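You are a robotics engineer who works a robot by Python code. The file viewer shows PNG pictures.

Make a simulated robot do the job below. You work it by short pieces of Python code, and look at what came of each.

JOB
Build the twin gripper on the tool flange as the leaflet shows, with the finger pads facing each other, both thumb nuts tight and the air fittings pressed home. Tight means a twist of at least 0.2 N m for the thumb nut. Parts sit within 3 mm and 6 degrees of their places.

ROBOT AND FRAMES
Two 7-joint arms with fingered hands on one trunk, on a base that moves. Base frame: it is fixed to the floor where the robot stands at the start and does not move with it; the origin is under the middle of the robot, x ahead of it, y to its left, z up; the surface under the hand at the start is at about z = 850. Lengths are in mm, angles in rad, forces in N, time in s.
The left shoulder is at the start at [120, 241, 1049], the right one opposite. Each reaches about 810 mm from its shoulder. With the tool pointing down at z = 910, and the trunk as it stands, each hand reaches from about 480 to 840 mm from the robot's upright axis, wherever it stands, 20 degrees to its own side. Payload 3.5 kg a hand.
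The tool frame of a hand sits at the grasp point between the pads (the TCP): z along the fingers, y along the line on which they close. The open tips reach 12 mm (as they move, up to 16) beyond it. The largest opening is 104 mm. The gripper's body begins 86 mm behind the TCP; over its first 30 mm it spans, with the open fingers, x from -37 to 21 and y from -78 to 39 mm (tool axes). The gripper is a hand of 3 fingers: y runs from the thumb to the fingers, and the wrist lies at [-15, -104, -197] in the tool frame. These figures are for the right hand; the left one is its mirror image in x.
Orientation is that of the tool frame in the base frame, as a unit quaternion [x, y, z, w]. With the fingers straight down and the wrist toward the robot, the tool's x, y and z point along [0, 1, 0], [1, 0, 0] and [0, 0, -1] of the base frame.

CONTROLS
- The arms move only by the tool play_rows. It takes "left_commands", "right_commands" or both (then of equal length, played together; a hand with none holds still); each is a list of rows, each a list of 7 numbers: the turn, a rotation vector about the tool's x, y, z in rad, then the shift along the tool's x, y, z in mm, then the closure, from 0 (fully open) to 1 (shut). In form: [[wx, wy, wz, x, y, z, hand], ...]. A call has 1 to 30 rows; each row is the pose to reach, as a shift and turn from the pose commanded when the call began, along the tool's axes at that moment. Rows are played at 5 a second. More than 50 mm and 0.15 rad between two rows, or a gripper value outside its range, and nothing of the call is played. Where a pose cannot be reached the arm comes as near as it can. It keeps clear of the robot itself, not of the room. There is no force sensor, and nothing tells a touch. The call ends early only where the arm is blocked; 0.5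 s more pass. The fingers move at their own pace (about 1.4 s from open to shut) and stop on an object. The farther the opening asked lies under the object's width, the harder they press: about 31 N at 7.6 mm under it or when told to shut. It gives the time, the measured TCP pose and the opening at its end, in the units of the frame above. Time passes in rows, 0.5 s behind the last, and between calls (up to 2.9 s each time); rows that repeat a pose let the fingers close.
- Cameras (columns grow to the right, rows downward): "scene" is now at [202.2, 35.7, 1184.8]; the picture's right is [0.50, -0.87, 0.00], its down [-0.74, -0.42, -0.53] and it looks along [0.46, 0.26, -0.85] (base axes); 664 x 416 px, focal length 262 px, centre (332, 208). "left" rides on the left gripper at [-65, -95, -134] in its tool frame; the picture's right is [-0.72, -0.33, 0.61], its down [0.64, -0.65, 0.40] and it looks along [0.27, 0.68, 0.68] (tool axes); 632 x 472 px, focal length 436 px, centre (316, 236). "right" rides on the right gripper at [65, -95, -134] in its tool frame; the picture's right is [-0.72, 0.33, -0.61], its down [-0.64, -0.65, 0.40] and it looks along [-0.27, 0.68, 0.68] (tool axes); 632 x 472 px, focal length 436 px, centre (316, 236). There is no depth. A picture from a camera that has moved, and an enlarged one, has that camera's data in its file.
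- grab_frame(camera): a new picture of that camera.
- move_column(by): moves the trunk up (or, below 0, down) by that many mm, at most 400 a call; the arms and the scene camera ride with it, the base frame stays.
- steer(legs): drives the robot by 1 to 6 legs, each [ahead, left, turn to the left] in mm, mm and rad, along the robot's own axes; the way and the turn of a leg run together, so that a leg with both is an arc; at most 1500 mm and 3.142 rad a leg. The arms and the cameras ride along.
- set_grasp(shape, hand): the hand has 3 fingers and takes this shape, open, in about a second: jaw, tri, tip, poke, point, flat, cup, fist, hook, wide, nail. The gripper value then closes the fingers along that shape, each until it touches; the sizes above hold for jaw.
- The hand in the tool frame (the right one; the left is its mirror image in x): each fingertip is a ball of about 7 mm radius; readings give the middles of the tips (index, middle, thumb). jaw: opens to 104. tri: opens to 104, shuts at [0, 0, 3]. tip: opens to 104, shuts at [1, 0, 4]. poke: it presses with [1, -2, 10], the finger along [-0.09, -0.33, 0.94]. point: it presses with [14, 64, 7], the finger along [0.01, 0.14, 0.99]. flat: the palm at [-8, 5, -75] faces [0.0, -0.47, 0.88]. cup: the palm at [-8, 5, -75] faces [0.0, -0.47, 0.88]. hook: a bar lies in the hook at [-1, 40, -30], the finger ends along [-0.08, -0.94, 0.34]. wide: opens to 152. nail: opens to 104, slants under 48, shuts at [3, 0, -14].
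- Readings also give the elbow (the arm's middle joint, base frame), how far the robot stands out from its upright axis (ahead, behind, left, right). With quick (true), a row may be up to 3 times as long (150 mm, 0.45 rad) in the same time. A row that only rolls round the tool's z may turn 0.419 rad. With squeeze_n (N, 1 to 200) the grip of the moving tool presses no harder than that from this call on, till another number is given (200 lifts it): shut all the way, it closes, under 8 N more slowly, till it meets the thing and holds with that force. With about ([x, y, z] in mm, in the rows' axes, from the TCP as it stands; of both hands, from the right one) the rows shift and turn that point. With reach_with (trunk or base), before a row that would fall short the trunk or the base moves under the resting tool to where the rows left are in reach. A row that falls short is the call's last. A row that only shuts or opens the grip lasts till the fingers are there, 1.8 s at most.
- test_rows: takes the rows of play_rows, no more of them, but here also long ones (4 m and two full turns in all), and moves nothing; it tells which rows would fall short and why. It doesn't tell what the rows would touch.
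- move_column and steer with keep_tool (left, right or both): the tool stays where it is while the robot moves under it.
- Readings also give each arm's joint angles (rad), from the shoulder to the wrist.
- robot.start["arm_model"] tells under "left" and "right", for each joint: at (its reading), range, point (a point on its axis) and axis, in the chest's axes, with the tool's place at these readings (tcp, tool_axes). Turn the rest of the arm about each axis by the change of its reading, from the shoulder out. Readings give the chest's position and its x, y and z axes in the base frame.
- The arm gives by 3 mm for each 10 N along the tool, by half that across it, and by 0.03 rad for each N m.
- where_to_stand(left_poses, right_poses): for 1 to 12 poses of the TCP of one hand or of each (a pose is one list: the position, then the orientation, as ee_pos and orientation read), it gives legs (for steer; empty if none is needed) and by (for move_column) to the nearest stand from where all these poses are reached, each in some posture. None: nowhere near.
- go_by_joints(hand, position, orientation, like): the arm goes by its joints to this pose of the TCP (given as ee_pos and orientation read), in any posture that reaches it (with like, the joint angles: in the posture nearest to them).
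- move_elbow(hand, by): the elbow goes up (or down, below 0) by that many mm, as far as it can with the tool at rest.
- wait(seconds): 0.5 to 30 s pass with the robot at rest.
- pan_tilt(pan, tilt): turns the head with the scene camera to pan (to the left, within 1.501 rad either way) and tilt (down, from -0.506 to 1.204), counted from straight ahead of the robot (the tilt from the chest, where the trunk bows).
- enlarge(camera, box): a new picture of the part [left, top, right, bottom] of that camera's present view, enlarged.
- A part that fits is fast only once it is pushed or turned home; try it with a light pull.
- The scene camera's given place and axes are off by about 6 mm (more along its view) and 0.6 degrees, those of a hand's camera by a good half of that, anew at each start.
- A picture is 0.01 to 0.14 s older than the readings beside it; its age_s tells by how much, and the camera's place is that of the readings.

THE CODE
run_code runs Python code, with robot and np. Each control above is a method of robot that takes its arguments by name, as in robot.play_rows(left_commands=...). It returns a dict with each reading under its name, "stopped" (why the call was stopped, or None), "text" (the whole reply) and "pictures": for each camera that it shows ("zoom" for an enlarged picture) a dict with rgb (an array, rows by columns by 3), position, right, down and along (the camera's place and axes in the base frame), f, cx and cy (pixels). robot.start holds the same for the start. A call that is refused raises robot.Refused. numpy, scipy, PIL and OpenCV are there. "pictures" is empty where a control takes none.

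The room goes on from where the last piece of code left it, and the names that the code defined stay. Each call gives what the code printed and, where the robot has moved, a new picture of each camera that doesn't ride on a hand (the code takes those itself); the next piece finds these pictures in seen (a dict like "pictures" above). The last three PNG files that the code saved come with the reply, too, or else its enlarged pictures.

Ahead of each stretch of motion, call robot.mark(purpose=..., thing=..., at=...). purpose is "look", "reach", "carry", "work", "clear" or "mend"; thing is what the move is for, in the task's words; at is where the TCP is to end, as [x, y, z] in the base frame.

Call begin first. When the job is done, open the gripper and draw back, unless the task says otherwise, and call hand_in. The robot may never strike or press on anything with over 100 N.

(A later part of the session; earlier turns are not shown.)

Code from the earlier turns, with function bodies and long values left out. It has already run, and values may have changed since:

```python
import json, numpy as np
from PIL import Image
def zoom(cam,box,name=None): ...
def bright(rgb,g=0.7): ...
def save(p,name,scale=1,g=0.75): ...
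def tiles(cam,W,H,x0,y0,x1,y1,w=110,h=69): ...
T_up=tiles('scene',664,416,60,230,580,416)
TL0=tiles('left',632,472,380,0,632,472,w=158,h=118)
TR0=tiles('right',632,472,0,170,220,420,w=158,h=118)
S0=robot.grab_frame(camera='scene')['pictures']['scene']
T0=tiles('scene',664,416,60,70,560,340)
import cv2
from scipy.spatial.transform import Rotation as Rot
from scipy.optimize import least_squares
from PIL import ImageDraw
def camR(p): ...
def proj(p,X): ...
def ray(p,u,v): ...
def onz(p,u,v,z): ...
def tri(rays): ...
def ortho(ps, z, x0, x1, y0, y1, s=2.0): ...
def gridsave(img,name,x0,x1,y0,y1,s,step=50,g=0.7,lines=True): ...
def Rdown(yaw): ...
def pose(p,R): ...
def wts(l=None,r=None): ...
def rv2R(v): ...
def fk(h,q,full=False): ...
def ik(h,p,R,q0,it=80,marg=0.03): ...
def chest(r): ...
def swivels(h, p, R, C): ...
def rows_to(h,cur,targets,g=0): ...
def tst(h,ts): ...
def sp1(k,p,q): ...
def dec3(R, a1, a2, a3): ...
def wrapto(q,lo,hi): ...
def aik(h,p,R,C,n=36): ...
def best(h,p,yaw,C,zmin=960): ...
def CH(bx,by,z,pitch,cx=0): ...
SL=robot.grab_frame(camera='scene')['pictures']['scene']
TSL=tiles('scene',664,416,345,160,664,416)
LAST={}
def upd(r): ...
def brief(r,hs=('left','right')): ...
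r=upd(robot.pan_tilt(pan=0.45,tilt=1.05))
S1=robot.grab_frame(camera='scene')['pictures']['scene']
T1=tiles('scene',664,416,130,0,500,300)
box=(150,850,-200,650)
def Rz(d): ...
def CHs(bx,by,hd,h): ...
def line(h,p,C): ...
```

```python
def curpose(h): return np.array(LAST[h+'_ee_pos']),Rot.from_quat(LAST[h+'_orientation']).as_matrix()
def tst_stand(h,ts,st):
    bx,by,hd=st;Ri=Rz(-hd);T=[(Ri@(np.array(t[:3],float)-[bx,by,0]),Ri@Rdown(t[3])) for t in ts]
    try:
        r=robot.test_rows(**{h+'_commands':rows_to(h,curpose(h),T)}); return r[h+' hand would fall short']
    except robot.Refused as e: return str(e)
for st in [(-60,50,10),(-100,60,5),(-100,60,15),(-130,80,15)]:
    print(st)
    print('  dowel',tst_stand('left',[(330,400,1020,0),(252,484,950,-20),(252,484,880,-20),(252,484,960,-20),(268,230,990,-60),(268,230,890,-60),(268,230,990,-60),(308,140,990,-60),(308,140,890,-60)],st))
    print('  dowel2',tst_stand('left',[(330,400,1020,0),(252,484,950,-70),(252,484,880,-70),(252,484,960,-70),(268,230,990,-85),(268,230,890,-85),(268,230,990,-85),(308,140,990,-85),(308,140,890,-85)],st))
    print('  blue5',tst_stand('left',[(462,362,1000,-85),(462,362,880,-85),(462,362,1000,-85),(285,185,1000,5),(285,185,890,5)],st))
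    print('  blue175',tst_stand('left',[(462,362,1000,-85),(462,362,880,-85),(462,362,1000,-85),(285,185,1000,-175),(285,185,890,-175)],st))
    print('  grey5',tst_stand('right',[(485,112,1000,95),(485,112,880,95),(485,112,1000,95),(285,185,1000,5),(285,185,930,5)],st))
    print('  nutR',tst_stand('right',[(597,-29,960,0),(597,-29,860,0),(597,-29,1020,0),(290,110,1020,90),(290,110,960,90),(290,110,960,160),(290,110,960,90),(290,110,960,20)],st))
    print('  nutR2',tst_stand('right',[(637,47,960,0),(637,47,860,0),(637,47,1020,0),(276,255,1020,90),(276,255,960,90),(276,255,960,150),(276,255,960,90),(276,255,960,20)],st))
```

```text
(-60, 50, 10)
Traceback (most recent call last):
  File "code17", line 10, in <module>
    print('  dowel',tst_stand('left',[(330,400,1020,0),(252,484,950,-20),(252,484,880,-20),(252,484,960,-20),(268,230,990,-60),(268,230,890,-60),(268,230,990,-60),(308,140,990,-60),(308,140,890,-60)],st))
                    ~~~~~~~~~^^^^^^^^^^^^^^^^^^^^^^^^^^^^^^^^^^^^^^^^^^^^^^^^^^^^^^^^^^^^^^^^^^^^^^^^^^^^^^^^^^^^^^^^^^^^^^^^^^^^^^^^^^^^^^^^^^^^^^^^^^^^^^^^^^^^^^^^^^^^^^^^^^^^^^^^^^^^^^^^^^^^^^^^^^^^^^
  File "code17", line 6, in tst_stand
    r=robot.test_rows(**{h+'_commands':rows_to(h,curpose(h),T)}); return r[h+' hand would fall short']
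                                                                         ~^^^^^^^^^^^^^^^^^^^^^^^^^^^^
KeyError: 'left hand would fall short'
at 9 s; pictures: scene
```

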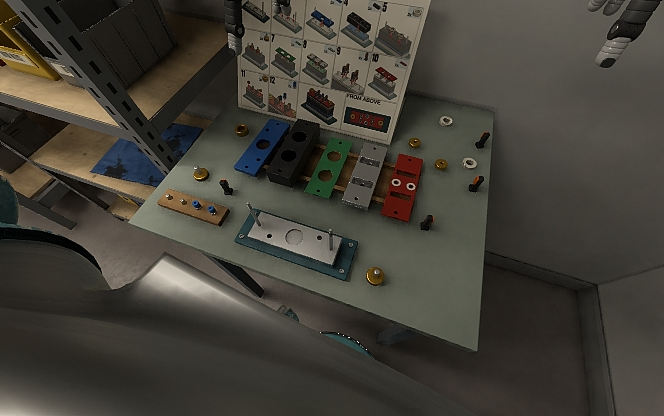

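```python
def tst_stand(h,ts,st):
    bx,by,hd=st;Ri=Rz(-hd);T=[(Ri@(np.array(t[:3],float)-[bx,by,0]),Ri@Rdown(t[3])) for t in ts]
    try:
        r=robot.test_rows(**{h+'_commands':rows_to(h,curpose(h),T)}); return r['text'].split('\n')[0][:230]
    except robot.Refused as e: return str(e)
def suite(st):
    print(st)
    print('  dowel',tst_stand('left',[(330,400,1020,0),(252,484,950,-20),(252,484,880,-20),(252,484,960,-20),(268,230,990,-60),(268,230,890,-60),(268,230,990,-60),(308,140,990,-60),(308,140,890,-60)],st))
    print('  dowel2',tst_stand('left',[(330,400,1020,0),(252,484,950,-70),(252,484,880,-70),(252,484,960,-70),(268,230,990,-85),(268,230,890,-85),(268,230,990,-85),(308,140,990,-85),(308,140,890,-85)],st))
    print('  blue5',tst_stand('left',[(462,362,1000,-85),(462,362,880,-85),(462,362,1000,-85),(285,185,1000,5),(285,185,890,5)],st))
    print('  blue175',tst_stand('left',[(462,362,1000,-85),(462,362,880,-85),(462,362,1000,-85),(285,185,1000,-175),(285,185,890,-175)],st))
    print('  grey5',tst_stand('right',[(485,112,1000,95),(485,112,880,95),(485,112,1000,95),(285,185,1000,5),(285,185,930,5)],st))
    print('  nutR',tst_stand('right',[(597,-29,960,0),(597,-29,860,0),(597,-29,1020,0),(290,110,1020,90),(290,110,960,90),(290,110,960,160),(290,110,960,90),(290,110,960,20)],st))
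    print('  nutR2',tst_stand('right',[(637,47,960,0),(637,47,860,0),(637,47,1020,0),(276,255,1020,90),(276,255,960,90),(276,255,960,150),(276,255,960,90),(276,255,960,20)],st))
for st in [(-60,50,10),(-100,60,5),(-100,60,15),(-130,80,15)]: suite(st)
```

```text
(-60, 50, 10)
  dowel every row is in reach
  dowel2 every row is in reach
  blue5 every row is in reach
  blue175 left hand would fall short: row 4, 5 (row 4: joint 3, 7 at its end (1 is at the shoulder); short by 51.0 mm and 0.96 rad; another posture of the arm reaches the last pose; with reach_with the robot looks for a place from which the
  grey5 every row is in reach
  nutR every row is in reach
  nutR2 every row is in reach
(-100, 60, 5)
  dowel every row is in reach
  dowel2 every row is in reach
  blue5 every row is in reach
  blue175 every row is in reach
  grey5 every row is in reach
  nutR every row is in reach
  nutR2 right hand would fall short: row 2, 3 (row 2: the arm is stretched; short by 90.0 mm and 0.0 rad; another posture of the arm reaches the last pose; with reach_with the robot looks for a place from which the rows are in reach)
(-100, 60, 15)
  dowel every row is in reach
  dowel2 every row is in reach
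  blue5 left hand would fall short: row 1, 2, 3 (row 1: the arm is stretched; short by 4.0 mm and 0.017 rad; another posture of the arm reaches the last pose; with reach_with the robot looks for a place from which the rows are in reach)
  blue175 left hand would fall short: row 1, 2, 3, 4, 5 (row 1: the arm is stretched; short by 4.0 mm and 0.017 rad; another posture of the arm reaches the last pose; with reach_with the robot looks for a place from which the rows are in re
  grey5 every row is in reach
  nutR every row is in reach
  nutR2 every row is in reach
(-130, 80, 15)
  dowel every row is in reach
  dowel2 every row is in reach
  blue5 left hand would fall short: row 1, 2, 3 (row 1: the arm is stretched; short by 23.0 mm and 0.14 rad; another posture of the arm reaches the last pose; with reach_with the robot looks for a place from which the rows are in reach)
  blue175 left hand would fall short: row 1, 2, 3, 4, 5 (row 1: the arm is stretched; short by 23.0 mm and 0.14 rad; another posture of the arm reaches the last pose; with reach_with the robot looks for a place from which the rows are in re
  grey5 every row is in reach
  nutR every row is in reach
  nutR2 every row is in reach
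at 9 s; pictures: scene
```

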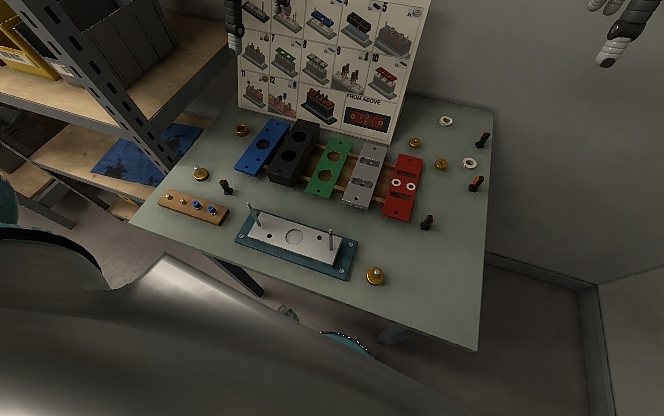

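```python
man=dict(
bl_sf=((349,331),(421,483),3.5),bl_df=((321,394),(400,531),4.5),bl_c=((356,488),(428,605),16),bl_dn=((391,582),(455,678),4.5),bl_sn=((365,644),(434,727),3.5),
bk_sf=((471,252),(530,430),3.5),bk_bf=((483,351),(538,506),16),bk_bn=((497,489),(548,611),16),bk_sn=((506,590),(556,687),3.5),
gr_sf=((709,316),(700,467),3.5),gr_bf=((718,405),(708,536),16),gr_bn=((731,529),(718,635),16),gr_sn=((740,618),(725,706),3.5),
gy_sf=((876,265),(833,432),4),gy_sn=((909,581),(859,677),4),
rd_sf=((1058,263),(976,429),3.5),rd_pl=((1041,421),(962,551),9),rd_pr=((1109,413),(1015,546),9),rd_sn=((1091,573),(1001,670),3.5),
nut1=((1045,137),(965,329),3.5),nut2=((1202,218),(1089,392),3.5),ring1=((1321,160),(1182,344),8),bush=((198,446),(297,570),10),
f_c=((750,864),(738,897),16.5),f_dl=((654,905),(663,929),4.6),f_dr=((845,822),(811,864),4.6),st_l=((412,824),(530,858),2),st_r=((849,775),(831,825),2),
sc1=((547,839),(574,879),3.5),sc2=((560,952),(583,968),3.5),sc3=((976,793),(911,843),3.5),sc4=((988,906),(920,931),3.5),
pi1=((137,751),(263,810),3),pi2=((1112,853),(1017,887),3),dw1=((136,933),(257,952),2.5),dw2=((212,924),(316,945),2.5),ft1=((268,913),(365,935),2.3),ft2=((346,905),(426,929),2.3))
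def rayto(p,X): o=np.array(p['position'],float);d=np.array(X,float)-o;return o,d/np.linalg.norm(d)
F={};FR={}
for k,(a,b,r_) in man.items():
    X,e=tri([rayto(S0,(720-a[1]/2,570-a[0]/2,850)),rayto(S1,(850-b[1]/1.6,650-b[0]/1.6,850))]);F[k]=X;FR[k]=r_
    print(k,X.round(1),round(e[0],2))
F['ring2']=onz(S1,*proj(S1,(850-155/1.6,650-1049/1.6,850)),F['ring1'][2]);FR['ring2']=8;print(F['ring2'])
```

```text
bl_sf [526.6 367.7 875.9] 0.56
bl_df [497.  379.5 876.8] 0.2
bl_c [452.7 362.2 878. ] 0.34
bl_dn [410.1 346.7 877.4] 0.33
bl_sn [382.4 360.5 875.5] 0.56
bk_sf [532.5 287.5 902.6] 0.1
bk_bf [491.6 283.6 901.4] 0.31
bk_bn [434.1 278.8 900. ] 0.5
bk_sn [390.2 273.4 901.9] 0.28
gr_sf [541.5 205.3 869.1] 0.06
gr_bf [498.9 200.3 870. ] 0.31
gr_bn [438.7 193.4 872. ] 0.12
gr_sn [396.6 189.1 872.3] 0.47
gy_sf [550.  122.7 882.5] 0.04
gy_sn [405.2 107.  885.7] 0.02
rd_sf [555.3  40.  878.7] 0.57
rd_pl [485.7  48.1 875.9] 0.34
rd_pr [486.3  16.9 879.1] 0.4
rd_sn [415.3  25.  876.1] 0.37
nut1 [618.4  46.3 874.7] 0.31
nut2 [584.2 -27.3 871.7] 0.67
ring1 [617.8 -84.4 866.8] 0.3
bush [482.3 450.  866. ] 0.45
f_c [277.8 176.7 887.7] 0.6
f_dl [260.3 221.5 884.2] 0.59
f_dr [296.1 134.2 889.1] 0.42
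st_l [270.8 249.8 966.2] 0.44
st_r [285.1 105.9 970. ] 0.62
sc1 [294.2 280.7 870. ] 0.45
sc2 [241.6 277.2 866.5] 0.42
sc3 [316.4  79.1 868.4] 0.56
sc4 [263.9  73.8 865.5] 0.3
pi1 [329.5 454.  883.9] 0.5
pi2 [285.9  15.6 878.5] 0.32
dw1 [248.9 464.6 876.5] 0.58
dw2 [253.1 429.9 876.3] 0.57
ft1 [256.6 394.2 884.7] 0.53
ft2 [259.9 358.1 885.7] 0.62
[731.60955965  -4.38997472 866.8275444 ]
at 9 s; pictures: none, as the robot has not moved
```

```python
from scipy.ndimage import map_coordinates,gaussian_filter
def pick(ps,X,r=0):
    if isinstance(ps,dict): ps=[ps]
    bst=None
    for p in ps:
        dep=(np.array(X)-p['position'])@camR(p)[2]
        if dep<=0: continue
        u,v=proj(p,X);h,w=p['rgb'].shape[:2];m=min(u,w-u,v,h-v)-r*p['f']/dep
        if m>0:
            sc=p['f']*10+m
            if bst is None or sc>bst[0]: bst=(sc,p)
    return None if bst is None else bst[1]
def circ(ps,X,r,dr=1.0,search=2.5,s=10,arc=None):
    X=np.array(X,float);half=r+dr+search+2
    if isinstance(ps,dict): ps=[ps]
    ps=[p for p in ps if pick(p,X,-half) is not None]
    if not ps or pick(ps,X,0) is None: return None
    img=ortho(ps,X[2],X[0]-half,X[0]+half,X[1]-half,X[1]+half,s)
    g=gaussian_filter(np.sqrt(img.astype(np.float32)+4),(1.2,1.2,0))
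    gy,gx=np.gradient(g,axis=(0,1))
    th=np.linspace(0,2*np.pi,72,endpoint=False) if arc is None else np.radians(np.linspace(arc[0],arc[1],60))
    ux,uy=-np.sin(th),-np.cos(th) # th: base azimuth
    c0=half*s-.5
    G=np.stack([np.sqrt(((gx*a+gy*b)**2).sum(-1)) for a,b in zip(ux,uy)])
    cap=np.percentile(G,97);G=np.sqrt(np.minimum(G,cap))
    off=np.arange(-search*s,search*s+1,1.5);OX,OY=np.meshgrid(off,off);bs=(-1,)
    for rr in np.arange(max(r-dr,0.8),r+dr+.01,0.15):
        sc=np.zeros_like(OX)
        for i in range(len(th)):
            sc+=G[i][np.clip(np.rint(c0+OY+uy[i]*rr*s).astype(int),0,G.shape[1]-1),np.clip(np.rint(c0+OX+ux[i]*rr*s).astype(int),0,G.shape[2]-1)]
        j=np.unravel_index(sc.argmax(),sc.shape)
        if sc[j]>bs[0]: bs=(sc[j],c0+OX[j],c0+OY[j],rr*s)
    par=np.array(bs[1:])
    for it in range(2):
        t=np.arange(-3.5,3.51,.25);P=[];Wt=[]
        for a,b in zip(ux,uy):
            xs=par[0]+a*(par[2]+t);ys=par[1]+b*(par[2]+t)
            v=np.sqrt(sum((map_coordinates(gx[...,k],[ys,xs],order=1)*a+map_coordinates(gy[...,k],[ys,xs],order=1)*b)**2 for k in range(3)))
            j=v.argmax()
            if 0<j<len(t)-1 and v[j]>0.12*cap: P.append((xs[j],ys[j]))
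        P=np.array(P)
        if len(P)<12: return None
        o=least_squares(lambda q:np.hypot(P[:,0]-q[0],P[:,1]-q[1])-q[2],par,loss='cauchy',f_scale=0.7);par=o.x
    inl=float((np.abs(o.fun)<1.2).sum()/len(th))
    Xc=np.array([X[0]+half-(par[1]+.5)/s,X[1]+half-(par[0]+.5)/s,X[2]])
    vis=bright(img,.6).copy()
    for a in np.linspace(0,2*np.pi,24,endpoint=False): cv2.circle(vis,(int(round(par[0]+par[2]*np.cos(a))),int(round(par[1]+par[2]*np.sin(a)))),max(1,int(r/8)),(255,0,255),-1)
    return dict(X=Xc,r=par[2]/s,q=inl,vis=vis,cam=pick(ps,X,0))
def sheet(items,name,cell=130,cols=10):
    n=len(items);im=Image.new('RGB',(cell*cols,cell*((n+cols-1)//cols)));d=ImageDraw.Draw(im)
    for i,(t,v) in enumerate(items):
        im.paste(Image.fromarray(v).resize((cell,cell),Image.LANCZOS),(cell*(i%cols),cell*(i//cols)));d.text((cell*(i%cols)+2,cell*(i//cols)+2),t,fill=(255,255,0))
    im.save(name)
VIEWS={'S0':('scene',T0),'Sup':('scene',T_up),'SL':('scene',TSL),'S1':('scene',T1),'L0':('left',TL0),'R0':('right',TR0)}
OBS={};items=[]
for vn,(cam,ps) in VIEWS.items():
    for k in F:
        c=circ(ps,F[k],FR[k],dr=0.9,search=3 if cam=='scene' else 8)
        if c is not None:
            OBS[vn,k]=c;items.append((f"{vn} {k} {c['r']:.1f} {c['q']:.2f}",c['vis']))
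print(len(items));sheet(items[:77],'a.png',cols=11);sheet(items[77:],'b.png',cols=11)
```

```text
151
at 9 s; pictures: a.png, b.png
```

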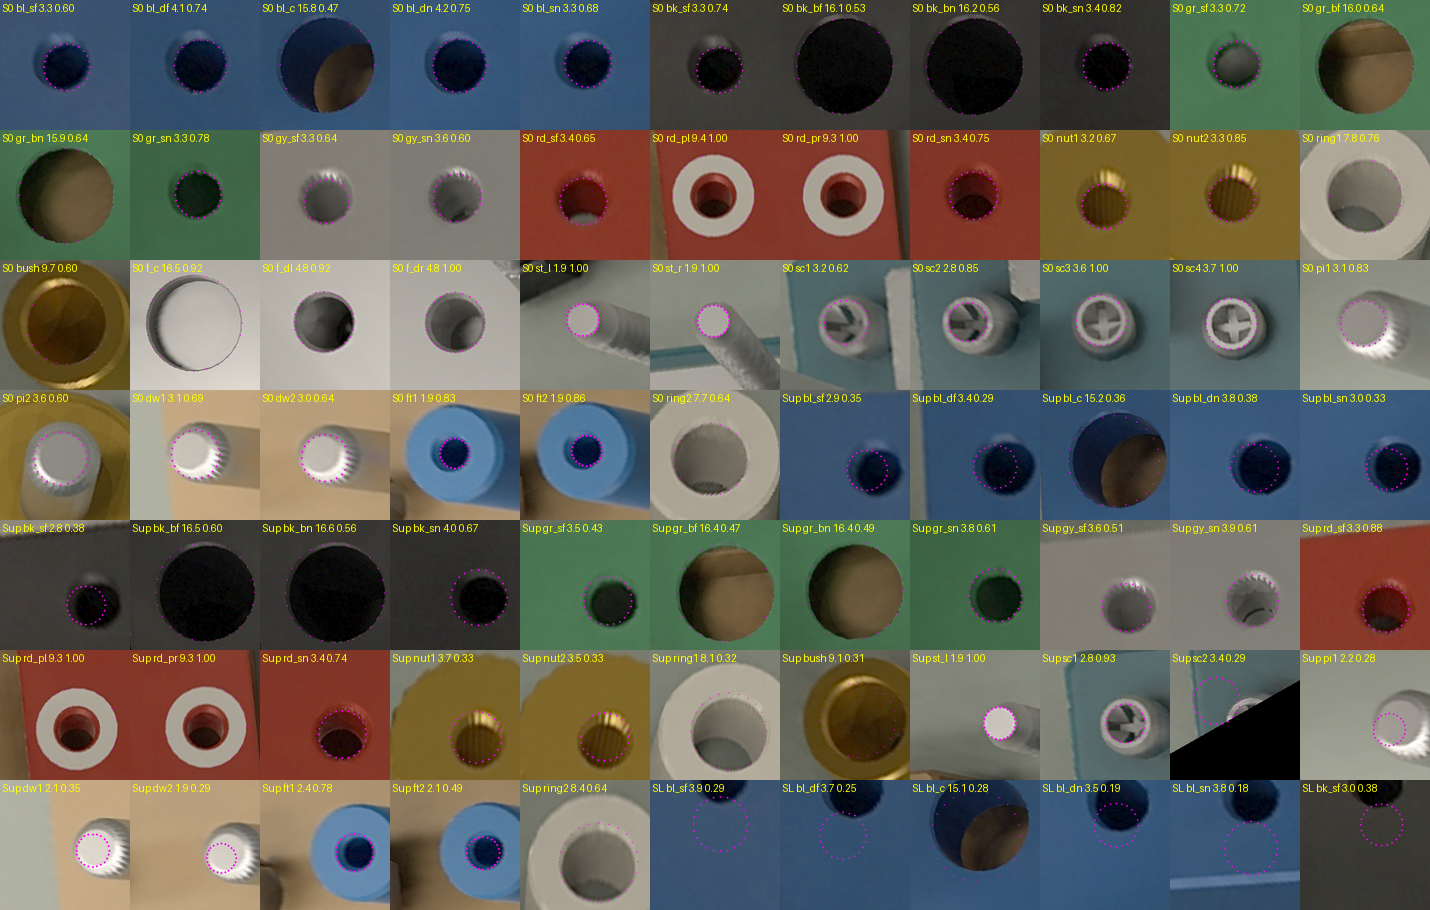

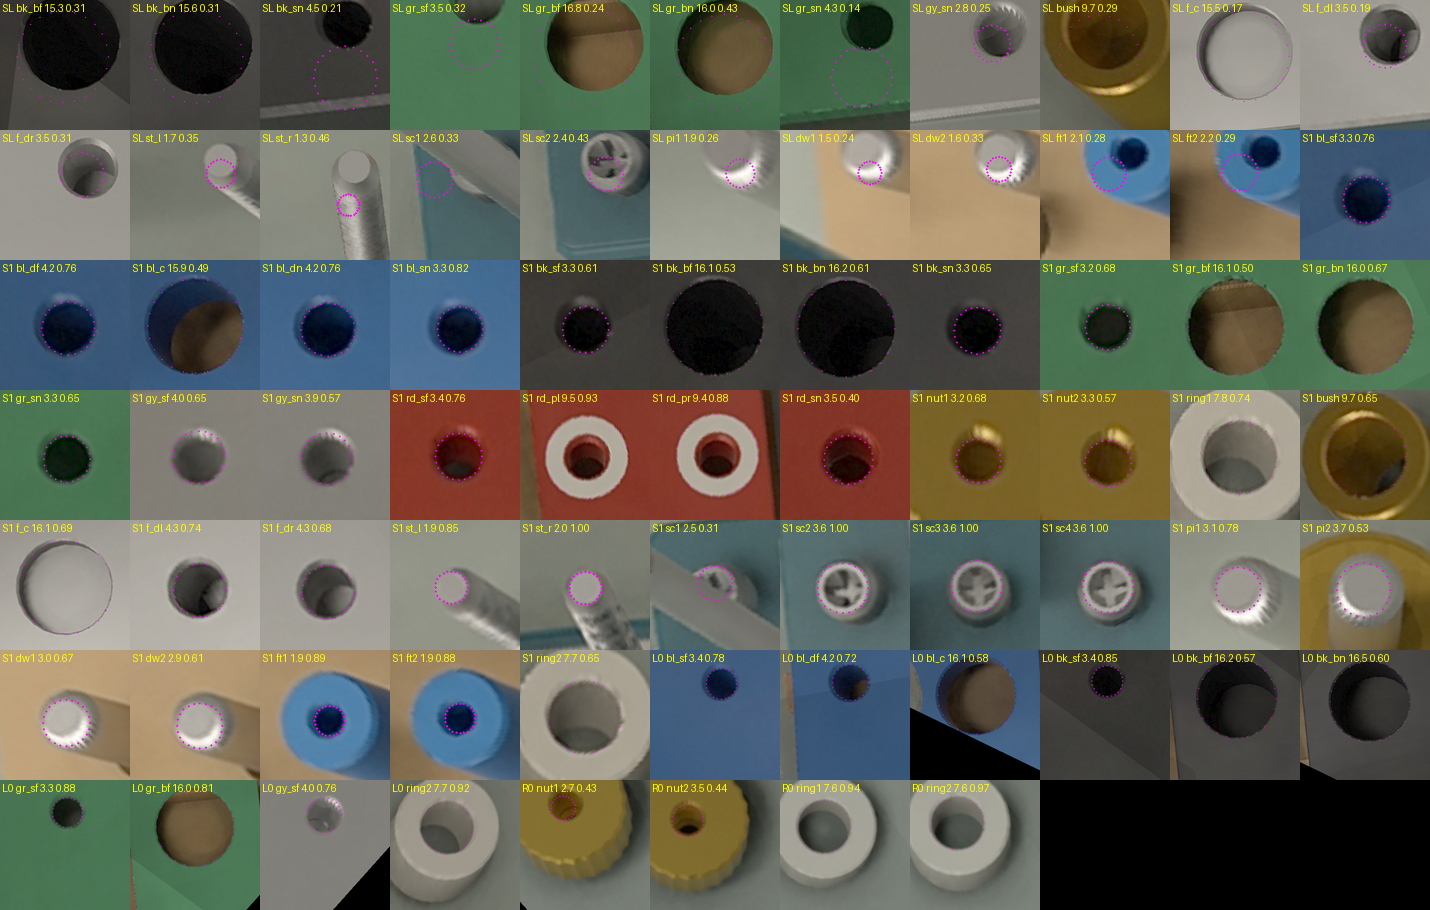

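```python
items=[]
for vn,off in(('Sup',(-3,-3,0)),('SL',(6,-3,0))):
    cam,ps=VIEWS[vn]
    for k in F:
        c=circ(ps,F[k]+off,FR[k],dr=0.9,search=5)
        OBS.pop((vn,k),None)
        if c is not None:
            OBS[vn,k]=c;items.append((f"{vn} {k} {c['r']:.1f} {c['q']:.2f}",c['vis']))
sheet(items,'a.png',cols=11)
CAL={c:np.zeros(7) for c in('scene','left','right')}
def corr(pos,R,c):
    # c: shift (cam axes, mm), rot (cam axes, mrad), focal (permille)
    return pos+R.T@c[:3], rv2R(-c[3:6]*1e-3)@R
def mkobs(vn,cam,k,p,X,w):
    R=camR(p);d=R@(np.array(X)-p['position']);return dict(v=vn,cam=cam,k=k,pos=np.array(p['position'],float),R=R,n=d[:2]/d[2],sig=w)
GOOD=('rd_pl','rd_pr','st_l','st_r','ft1','ft2','sc2','sc3','sc4')
RAW=[mkobs(vn,VIEWS[vn][0],k,c['cam'],c['X'],0.15 if (k in GOOD and c['q']>.8) else 0.35) for (vn,k),c in OBS.items() if c['q']>0.45]
def BA(RAW,F,fsig=0.01,vsig=(0.2,0.4),extra=None,verbose=True):
    keys=sorted({o['k'] for o in RAW});views=sorted({o['v'] for o in RAW});cams=['scene','left','right']
    ki=np.array([keys.index(o['k']) for o in RAW]);vi=np.array([views.index(o['v']) for o in RAW]);ci=np.array([cams.index(o['cam']) for o in RAW])
    POS=np.array([o['pos'] for o in RAW]);RR=np.array([o['R'] for o in RAW]);N=np.array([o['n'] for o in RAW]);SG=np.array([o['sig'] for o in RAW])
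    nv=len(views);X0=np.array([F[k] for k in keys])
    pri=np.array([[4,4,7,8,8,8,fsig],[2.5,2.5,4,5,5,5,fsig],[2.5,2.5,4,5,5,5,fsig]])
    def un(x): return x[:21].reshape(3,7),x[21:21+6*nv].reshape(nv,6),x[21+6*nv:].reshape(-1,3)
    def rep(x):
        C,V,X=un(x);c=C[ci];c6=c[:,:6]+V[vi]
        d=np.einsum('nij,nj->ni',RR,X[ki]-POS)-c6[:,:3];d=Rot.from_rotvec(-c6[:,3:]*1e-3).apply(d)
        return (d[:,:2]/d[:,2:]*(1+c[:,6:]*1e-3)-N)*d[:,2:]
    def res(x):
        C,V,X=un(x);e=(rep(x)/SG[:,None]);e=e/(1+(e**2).sum(1,keepdims=True)/6)**.25
        r=[e.ravel(),(C/pri).ravel(),(V/np.repeat(vsig,3)).ravel(),((X-X0)/50).ravel()]
        if extra: r.append(np.array(extra(dict(zip(keys,X)))))
        return np.concatenate(r)
    x0=np.r_[np.array([CAL[c] for c in cams]).ravel(),np.zeros(6*nv),X0.ravel()]
    o=least_squares(res,x0,max_nfev=40);C,V,X=un(o.x);e=rep(o.x)
    sd=np.sqrt(np.diag(np.linalg.inv(o.jac.T@o.jac)))
    if verbose:
        for i,c in enumerate(cams): print(c,C[i].round(2),'+-',sd[7*i:7*i+7].round(2))
        for i,v in enumerate(views): print(' ',v,V[i].round(2),'rms',np.sqrt((e[vi==i]**2).mean()).round(2),(vi==i).sum())
        print('cost',o.cost,len(RAW))
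    return dict(zip(cams,C)),dict(zip(keys,X)),e,dict(zip(views,V))
C_,F_,e,V_=BA(RAW,F)
C_,F_,e,V_=BA(RAW,F,fsig=10)
for k in F_: print(k,F_[k].round(1))
```

```text
scene [ 3.22  1.08  7.47  9.04 -5.13  7.26  0.  ] +- [0.37 0.5  0.56 0.82 0.81 0.91 0.01]
left [-1.38  2.51  1.75  1.04 -2.    3.54 -0.  ] +- [1.5  1.13 1.16 2.26 3.53 2.28 0.01]
right [ 2.21  1.72 -0.53 -2.1   3.41 -2.8  -0.  ] +- [1.82 1.87 2.58 3.55 3.65 4.29 0.01]
  L0 [-0.01  0.02  0.    0.01 -0.01  0.02] rms 0.08 10
  R0 [ 0.01  0.01 -0.   -0.01  0.02 -0.02] rms 0.07 2
  S0 [-0.01  0.03 -0.04  0.03  0.   -0.08] rms 0.07 39
  S1 [ 0.02  0.01  0.04 -0.04  0.03  0.02] rms 0.08 37
  SL [ 0.02 -0.   -0.    0.    0.01  0.06] rms 0.1 26
  Sup [-0.01 -0.03  0.    0.04 -0.05  0.03] rms 0.06 31
cost 12.299135811497205 145
scene [ 3.24  1.1   7.3   9.03 -5.1   7.28  0.41] +- [0.38 0.51 0.78 0.82 0.82 0.91 1.46]
left [-1.27  2.45  1.98  0.98 -2.01  3.66 -0.66] +- [1.55 1.15 2.51 2.27 3.58 2.34 6.04]
right [ 2.16  1.74 -0.19 -2.29  3.48 -2.74 -1.21] +- [1.83 1.88 3.35 3.62 3.8  4.37 7.1 ]
  L0 [-0.01  0.02  0.    0.01 -0.01  0.02] rms 0.08 10
  R0 [ 0.01  0.01 -0.   -0.01  0.02 -0.02] rms 0.06 2
  S0 [-0.02  0.03 -0.04  0.04  0.   -0.09] rms 0.07 39
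  S1 [ 0.02  0.01  0.04 -0.02  0.02  0.01] rms 0.08 37
  SL [ 0.01  0.    0.   -0.01  0.01  0.07] rms 0.1 26
  Sup [-0.01 -0.03  0.    0.02 -0.05  0.03] rms 0.06 31
cost 12.238809486752805 145
bk_bf [500.8 287.6 895.2]
bk_bn [441.  281.5 895.3]
bk_sf [543.6 292.  895.2]
bk_sn [398.3 277.1 895.3]
bl_c [463.  367.6 871.4]
bl_df [507.2 384.2 871.3]
bl_dn [419.  351.3 871.2]
bl_sf [535.9 371.7 871.3]
bl_sn [390.3 363.8 871.2]
bush [491.9 454.8 862.2]
dw1 [256.  469.  873.1]
dw2 [259.6 433.  873.4]
f_c [285.4 181.1 878. ]
f_dl [266.8 224.3 878.4]
f_dr [303.9 137.9 878. ]
ft1 [263.6 397.1 881.4]
ft2 [267.2 361.3 881.4]
gr_bf [509.3 204.1 861.2]
gr_bn [449.8 198.1 860.8]
gr_sf [551.9 208.4 861.4]
gr_sn [406.8 193.7 861.1]
gy_sf [560.7 125.  873.3]
gy_sn [416.  110.4 872.5]
nut1 [631.6  47.7 862.6]
nut2 [591.9 -26.3 862.9]
pi1 [336.9 456.9 881.7]
pi2 [288.1  18.7 881.2]
rd_pl [494.6  49.9 866.4]
rd_pr [497.8  18.1 866.4]
rd_sf [568.8  41.4 865.5]
rd_sn [423.8  26.7 865.4]
ring1 [626.8 -84.6 857. ]
ring2 [744.8  -3.6 856.1]
sc1 [302.2 286.7 861.3]
sc2 [248.3 280.9 862. ]
sc3 [322.7  81.6 862.2]
sc4 [269.   76.1 862.5]
st_l [278.2 253.9 959.2]
st_r [292.9 108.7 959.2]
at 9 s; pictures: a.png
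```

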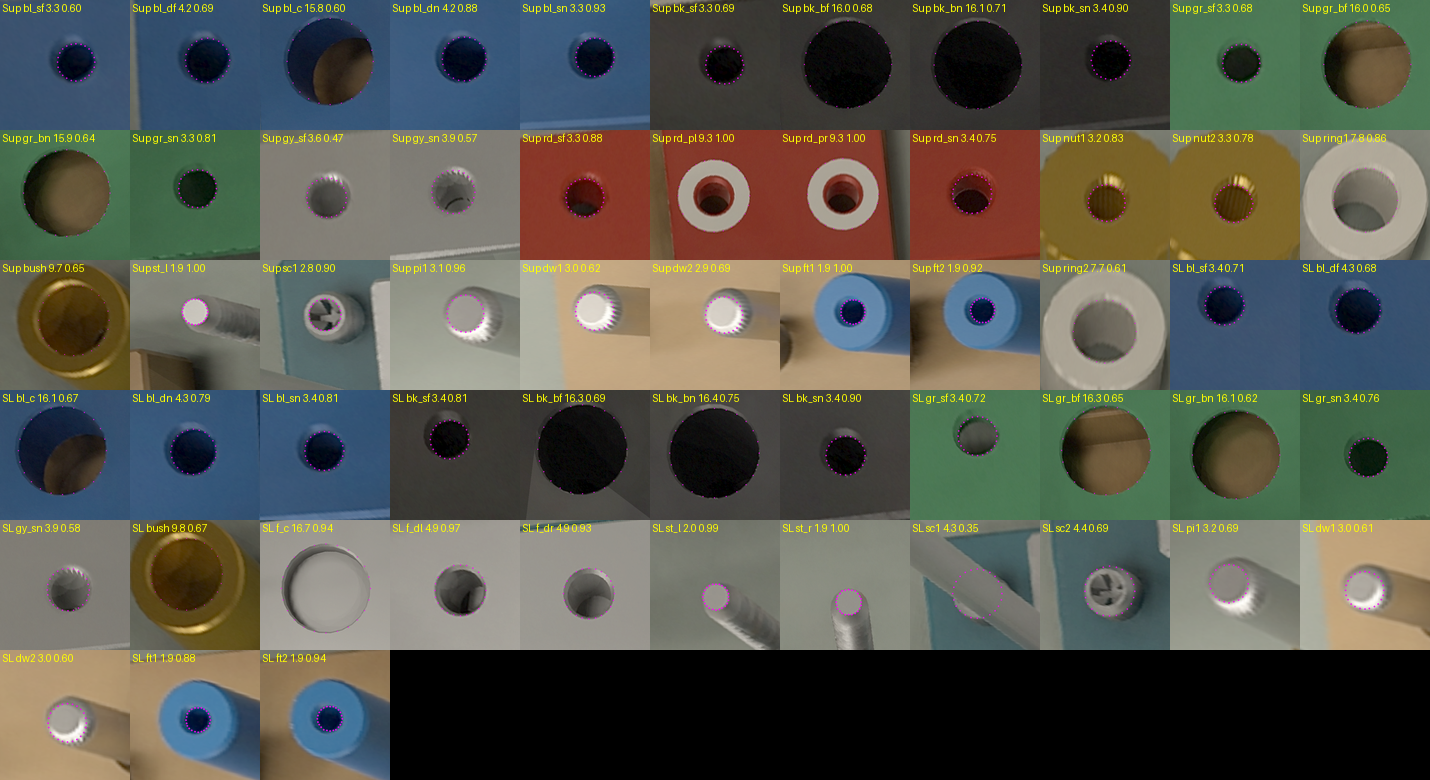

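```python
C_,F_,e,V_=BA(RAW,F,verbose=False);CAL.update(C_);F.update(F_)
def fix(p,cam):
    if isinstance(p,list): return [fix(q,cam) for q in p]
    raw=p.get('raw',p);pos,R=corr(np.array(raw['position'],float),camR(raw),CAL[cam])
    q=dict(raw);q.update(position=pos,right=R[0],down=R[1],along=R[2],raw=raw,camname=cam);return q
def patch(ps,X,half,s,step=5,g=.6,label=None):
    X=np.array(X,float);hx,hy=(half,half) if np.isscalar(half) else half
    b=(X[0]-hx,X[0]+hx,X[1]-hy,X[1]+hy);img=ortho(ps,X[2],*b,s)
    im=Image.fromarray(bright(img,g));d=ImageDraw.Draw(im,'RGBA')
    for x in np.arange(np.ceil(b[0]/step)*step,b[1],step):
        r=(b[1]-x)*s;d.line([(0,r),(im.width,r)],fill=(255,255,0,45));d.text((1,r-5),f"{x:.0f}",fill=(255,255,0,255))
    for y in np.arange(np.ceil(b[2]/step)*step,b[3],step):
        c=(b[3]-y)*s;d.line([(c,0),(c,im.height)],fill=(255,255,0,45));d.text((c-8,1),f"{y:.0f}",fill=(255,255,0,255))
    if label: d.text((25,14),label,fill=(0,255,255,255))
    return im
def hcat(ims,name=None,cols=None):
    cols=cols or len(ims);w=max(i.width for i in ims);h=max(i.height for i in ims)
    o=Image.new('RGB',(w*cols,h*((len(ims)+cols-1)//cols)))
    for k,i in enumerate(ims): o.paste(i,(w*(k%cols),h*(k//cols)))
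    if name:o.save(name)
    return o
fT0=fix(T0,'scene');fT1=fix(T1,'scene');fTu=fix(T_up,'scene');fTL=fix(TSL,'scene')
def elev(ps,X,half=20,z0=845,z1=900,s=10,g=.6,az=None):
    # vertical plane through X facing the camera
    X=np.array(X,float);p0=pick(ps,X) ;d=X[:2]-p0['position'][:2];d/=np.linalg.norm(d)
    if az is not None: d=np.array([np.cos(np.radians(az)),np.sin(np.radians(az))])
    rt=np.array([d[1],-d[0],0])
    H=int((z1-z0)*s);W=int(2*half*s);cc,rr=np.meshgrid(np.arange(W),np.arange(H))
    P=X*[1,1,0]+((cc+.5)/s-half)[...,None]*rt+(z1-(rr+.5)/s)[...,None]*np.array([0,0,1.])
    out=np.zeros((H,W,3),np.uint8);best_=np.full((H,W),-1.0)
    for p in ([ps] if isinstance(ps,dict) else ps):
        uv=proj(p,P);h,w=p['rgb'].shape[:2];m=np.minimum(np.minimum(uv[...,0],w-uv[...,0]),np.minimum(uv[...,1],h-uv[...,1]));sc=np.where(m>1,p['f']+m*.01,-2);k=sc>best_
        if k.any(): out[k]=cv2.remap(p['rgb'],(uv[...,0]-.5).astype(np.float32),(uv[...,1]-.5).astype(np.float32),cv2.INTER_LINEAR)[k];best_[k]=sc[k]
    im=Image.fromarray(bright(out,g));dd=ImageDraw.Draw(im,'RGBA')
    for z in np.arange(np.ceil(z0/5)*5,z1,5): dd.line([(0,(z1-z)*s),(W,(z1-z)*s)],fill=(255,255,0,45));dd.text((1,(z1-z)*s-5),f"{z:.0f}",fill=(255,255,0,255))
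    for t in np.arange(-(half//5)*5,half,5): dd.line([((t+half)*s,0),((t+half)*s,H)],fill=(255,255,0,100 if t==0 else 45));dd.text(((t+half)*s-5,1),f"{t:.0f}",fill=(255,255,0,255))
    return im
hcat([patch(fT0,F[k],22,8,label=k) for k in('bush','nut1','nut2','ring1','ring2','f_c')]+[patch(fT0,(*F['pi2'][:2],860),22,8),patch(fT0,(*F['pi1'][:2],860),22,8)],'a.png',4)
hcat([elev(fTu,F[k],18,835,895,9) for k in('dw1','ft2','pi1','bush','nut2','ring1')]+[elev(fTu,F['st_l'],18,910,970,9),elev(fT0,F['st_r'],18,910,970,9)],'b.png',4)
hcat([patch(fT0,(*((F[a]+F[b])/2)[:2],z),(95,38),4,10) for a,b,z in(('bl_sf','bl_sn',872),('bk_sf','bk_sn',896),('gr_sf','gr_sn',861.5),('gy_sf','gy_sn',873.5),('rd_sf','rd_sn',866.4))],'c.png')
```

```text
at 9 s; pictures: a.png, b.png, c.png
```

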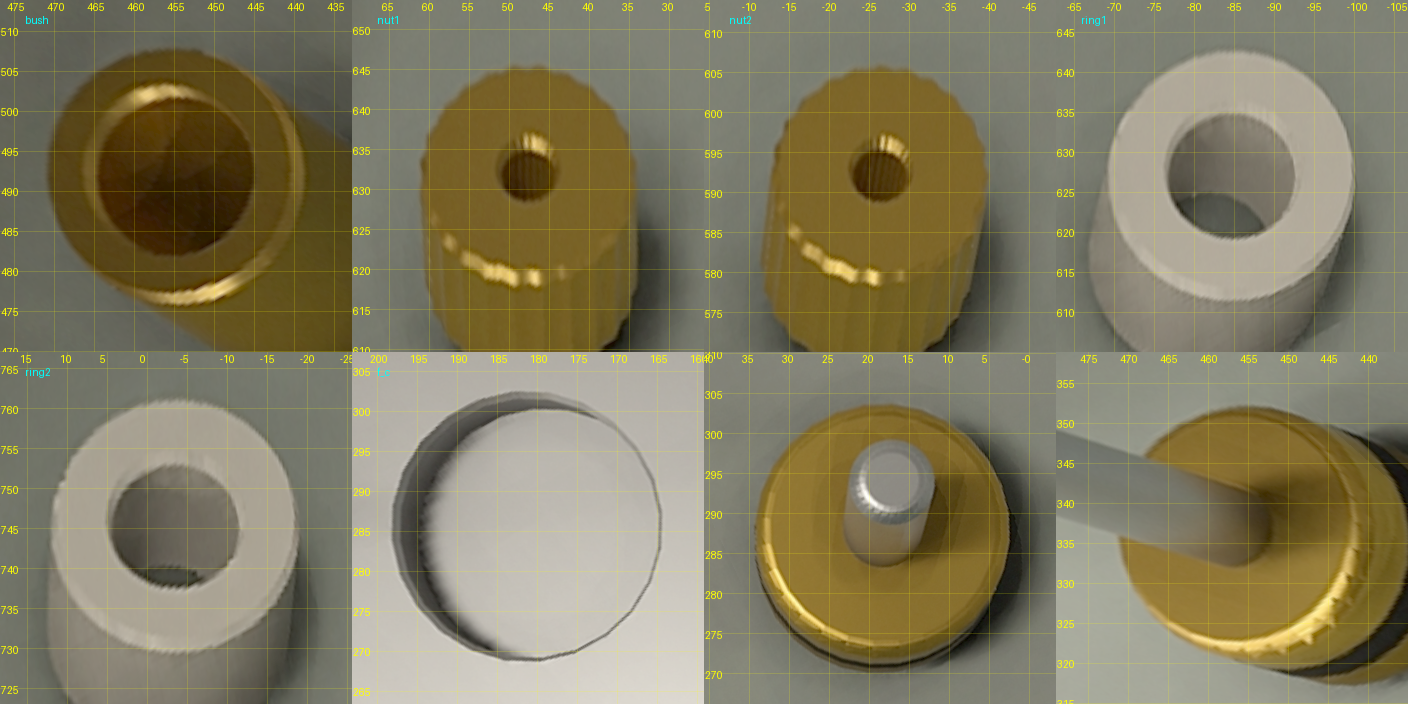

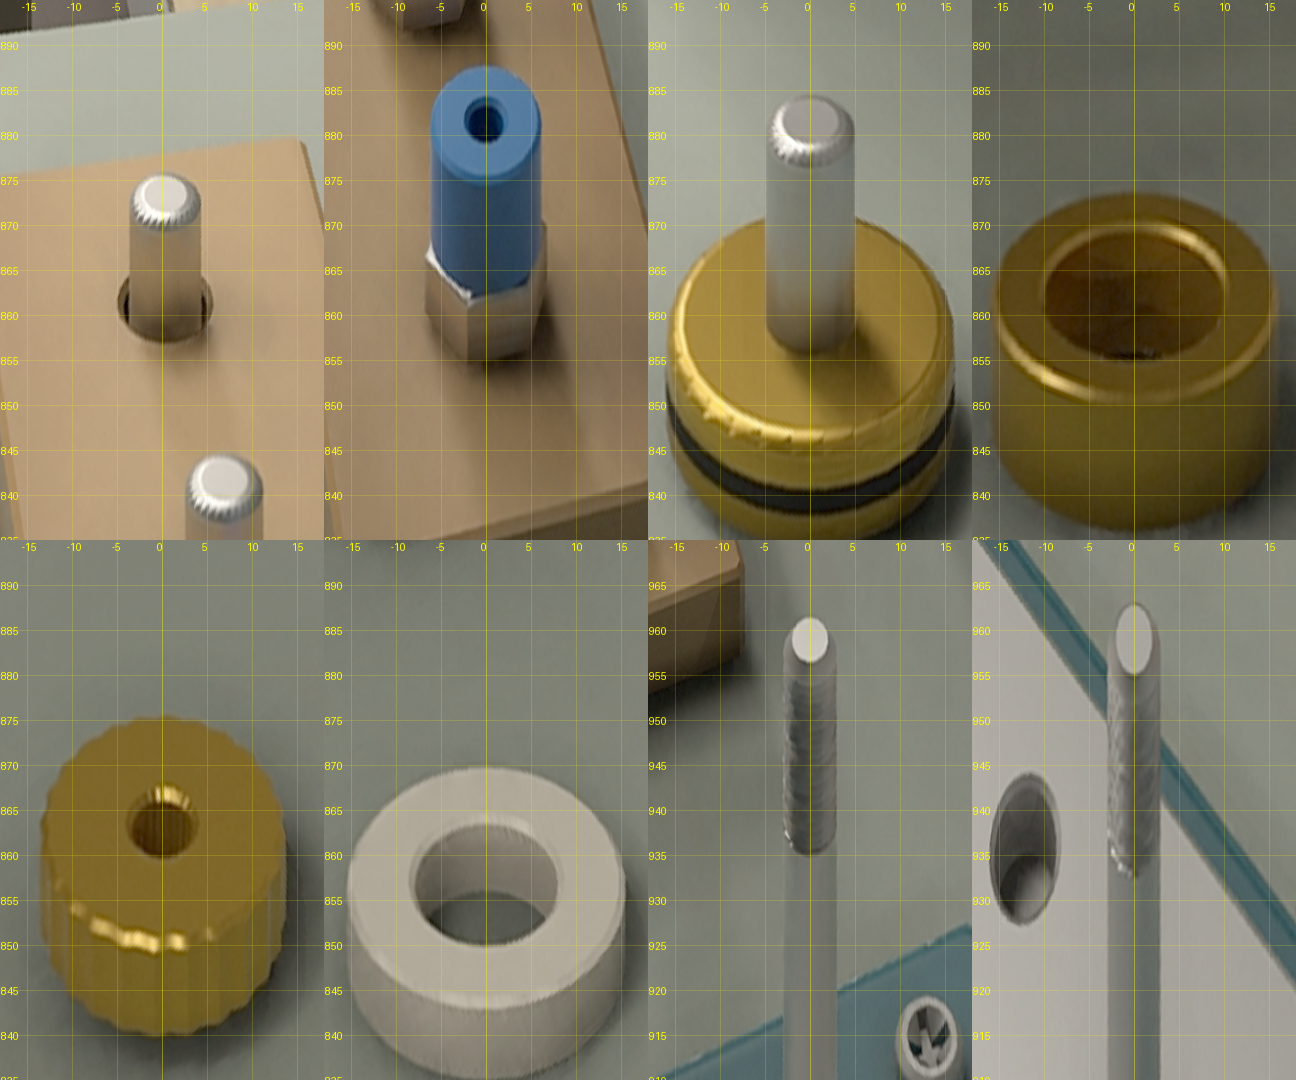

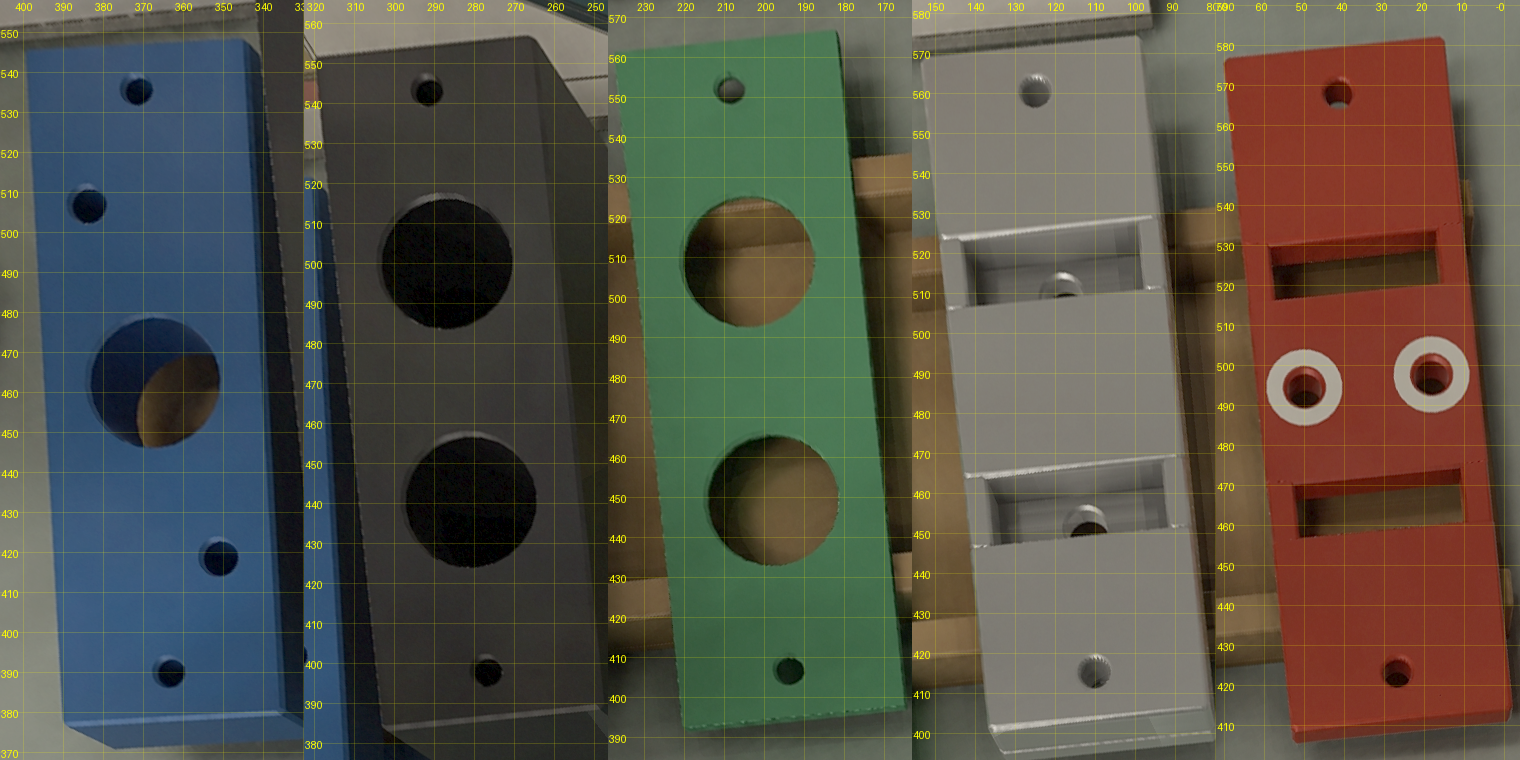

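```python
robot.mark(purpose="reach", thing="dowel pins (drive to the working stand)", at=[329,420,1145])
r=upd(robot.steer(legs=[[-66,60,0.18]]));brief(r)
r=upd(robot.pan_tilt(pan=0.12,tilt=0.92))
```

```text
t=10.4 stopped=None
 left: [325.6, 419.9, 1145.2] yaw 10.3 z [ 0.  0. -1.] gap 103.7 elbow [37.2, 593.7, 1227.1] q [1.806, 1.189, -1.155, 2.159, 1.36, -1.602, 0.925]
    tips [[-6.2, 58.5, 3.0], [11.1, 58.4, 4.0], [0.2, -58.7, 1.8]]
 right: [470.8, 50.9, 1187.8] yaw 10.3 z [ 0.  0. -1.] gap 103.6 elbow [326.1, -233.5, 1268.6] q [1.904, 0.468, -1.216, 1.707, 1.196, -1.754, 1.133]
    tips [[6.0, 58.7, 2.9], [-11.0, 59.1, 3.8], [0.0, -58.7, 2.4]]
 chest [-24.6, 61.7, 1203.8] [0.9755, 0.1776, -0.1299] base [-72.8, 54.0, 0.179] out [609.0, 240.0, 580.0, 422.0]
at 12 s; pictures: scene
```

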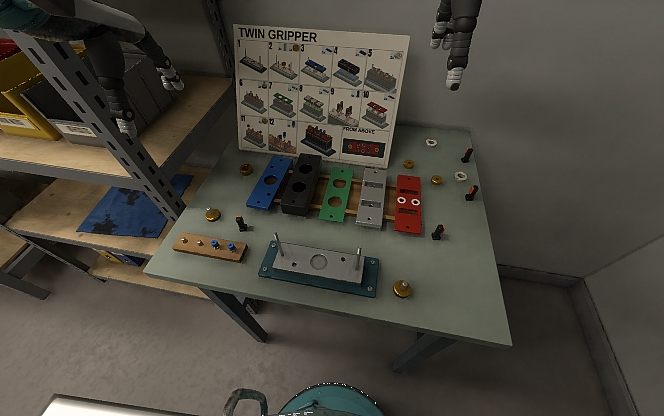

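```python
def look(cam): return fix(robot.grab_frame(camera=cam)['pictures'][cam],cam)
SZ={'scene':(664,416),'left':(632,472),'right':(632,472)}
def zat(p,X,mag=6):
    cam=p['camname'];W,H=SZ[cam];w=int(np.ceil(W/mag));h=int(np.ceil(H/mag));u,v=proj(p,X)
    x=int(np.clip(u-w/2,0,W-w));y=int(np.clip(v-h/2,0,H-h));return fix(zoom(cam,[x,y,x+w,y+h]),cam)
def cover(p,Xs,marg=6,mag=6):
    out=[]
    for X in Xs:
        if pick(p,X,0) is None: continue
        if not out or pick(out,X,marg) is None: out.append(zat(p,X,mag))
    return out
def observe(vn,p,keys,search=2.5,name='a.png',add=True,qmin=.45,mag=6):
    ps=cover(p,[F[k] for k in keys],20 if p['camname']=='scene' else 7,mag);items=[];out={}
    for k in keys:
        c=circ(ps,F[k],FR[k],dr=0.6,search=search)
        if c is None: continue
        d=c['X']-F[k];items.append((f"{k} r{c['r']:.1f} q{c['q']:.2f}\n{d[0]:.2f} {d[1]:.2f}",c['vis']));out[k]=c
        if c['q']>qmin and add:
            uv=proj(c['cam'],c['X']);raw=c['cam']['raw']
            RAW.append(dict(v=vn,cam=p['camname'],k=k,pos=np.array(raw['position'],float),R=camR(raw),n=np.array([(uv[0]-raw['cx'])/raw['f'],(uv[1]-raw['cy'])/raw['f']]),sig=0.15 if (k in GOOD and c['q']>.8) else .3))
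    if items and name: sheet(items,name,cols=min(11,len(items)))
    return ps,out
for k in FR:
    rs=[c['r'] for (vn,kk),c in OBS.items() if kk==k and c['q']>.5]
    if rs: FR[k]=float(np.median(rs))
S2=look('scene')
T2,o=observe('S2',S2,list(F))
C_,F_,e,V_=BA(RAW,F)
save(look('left'),'b.png',1.5);save(look('right'),'c.png',1.5)
```

```text
scene [ 3.22  1.13  7.5   9.21 -5.09  7.25  0.  ] +- [0.33 0.48 0.52 0.7  0.74 0.84 0.01]
left [-1.41  2.54  1.76  1.29 -2.23  3.72 -0.  ] +- [1.44 1.09 1.08 2.21 3.41 2.05 0.01]
right [ 2.25  1.68 -0.53 -2.04  3.52 -2.74 -0.  ] +- [1.81 1.87 2.54 3.54 3.63 4.28 0.01]
  L0 [-0.01  0.02  0.    0.01 -0.01  0.02] rms 0.09 10
  R0 [ 0.01  0.01 -0.   -0.01  0.02 -0.02] rms 0.07 2
  S0 [-0.01  0.02 -0.01  0.03 -0.   -0.05] rms 0.08 39
  S1 [ 0.    0.02  0.05 -0.03  0.02  0.05] rms 0.09 37
  S2 [ 0.   -0.01 -0.02 -0.01 -0.01 -0.1 ] rms 0.11 39
  SL [ 0.02  0.01 -0.   -0.    0.01  0.07] rms 0.11 26
  Sup [-0.01 -0.03 -0.01  0.04 -0.04  0.04] rms 0.06 31
cost 17.665889131646082 184
at 12 s; pictures: a.png, b.png, c.png
```

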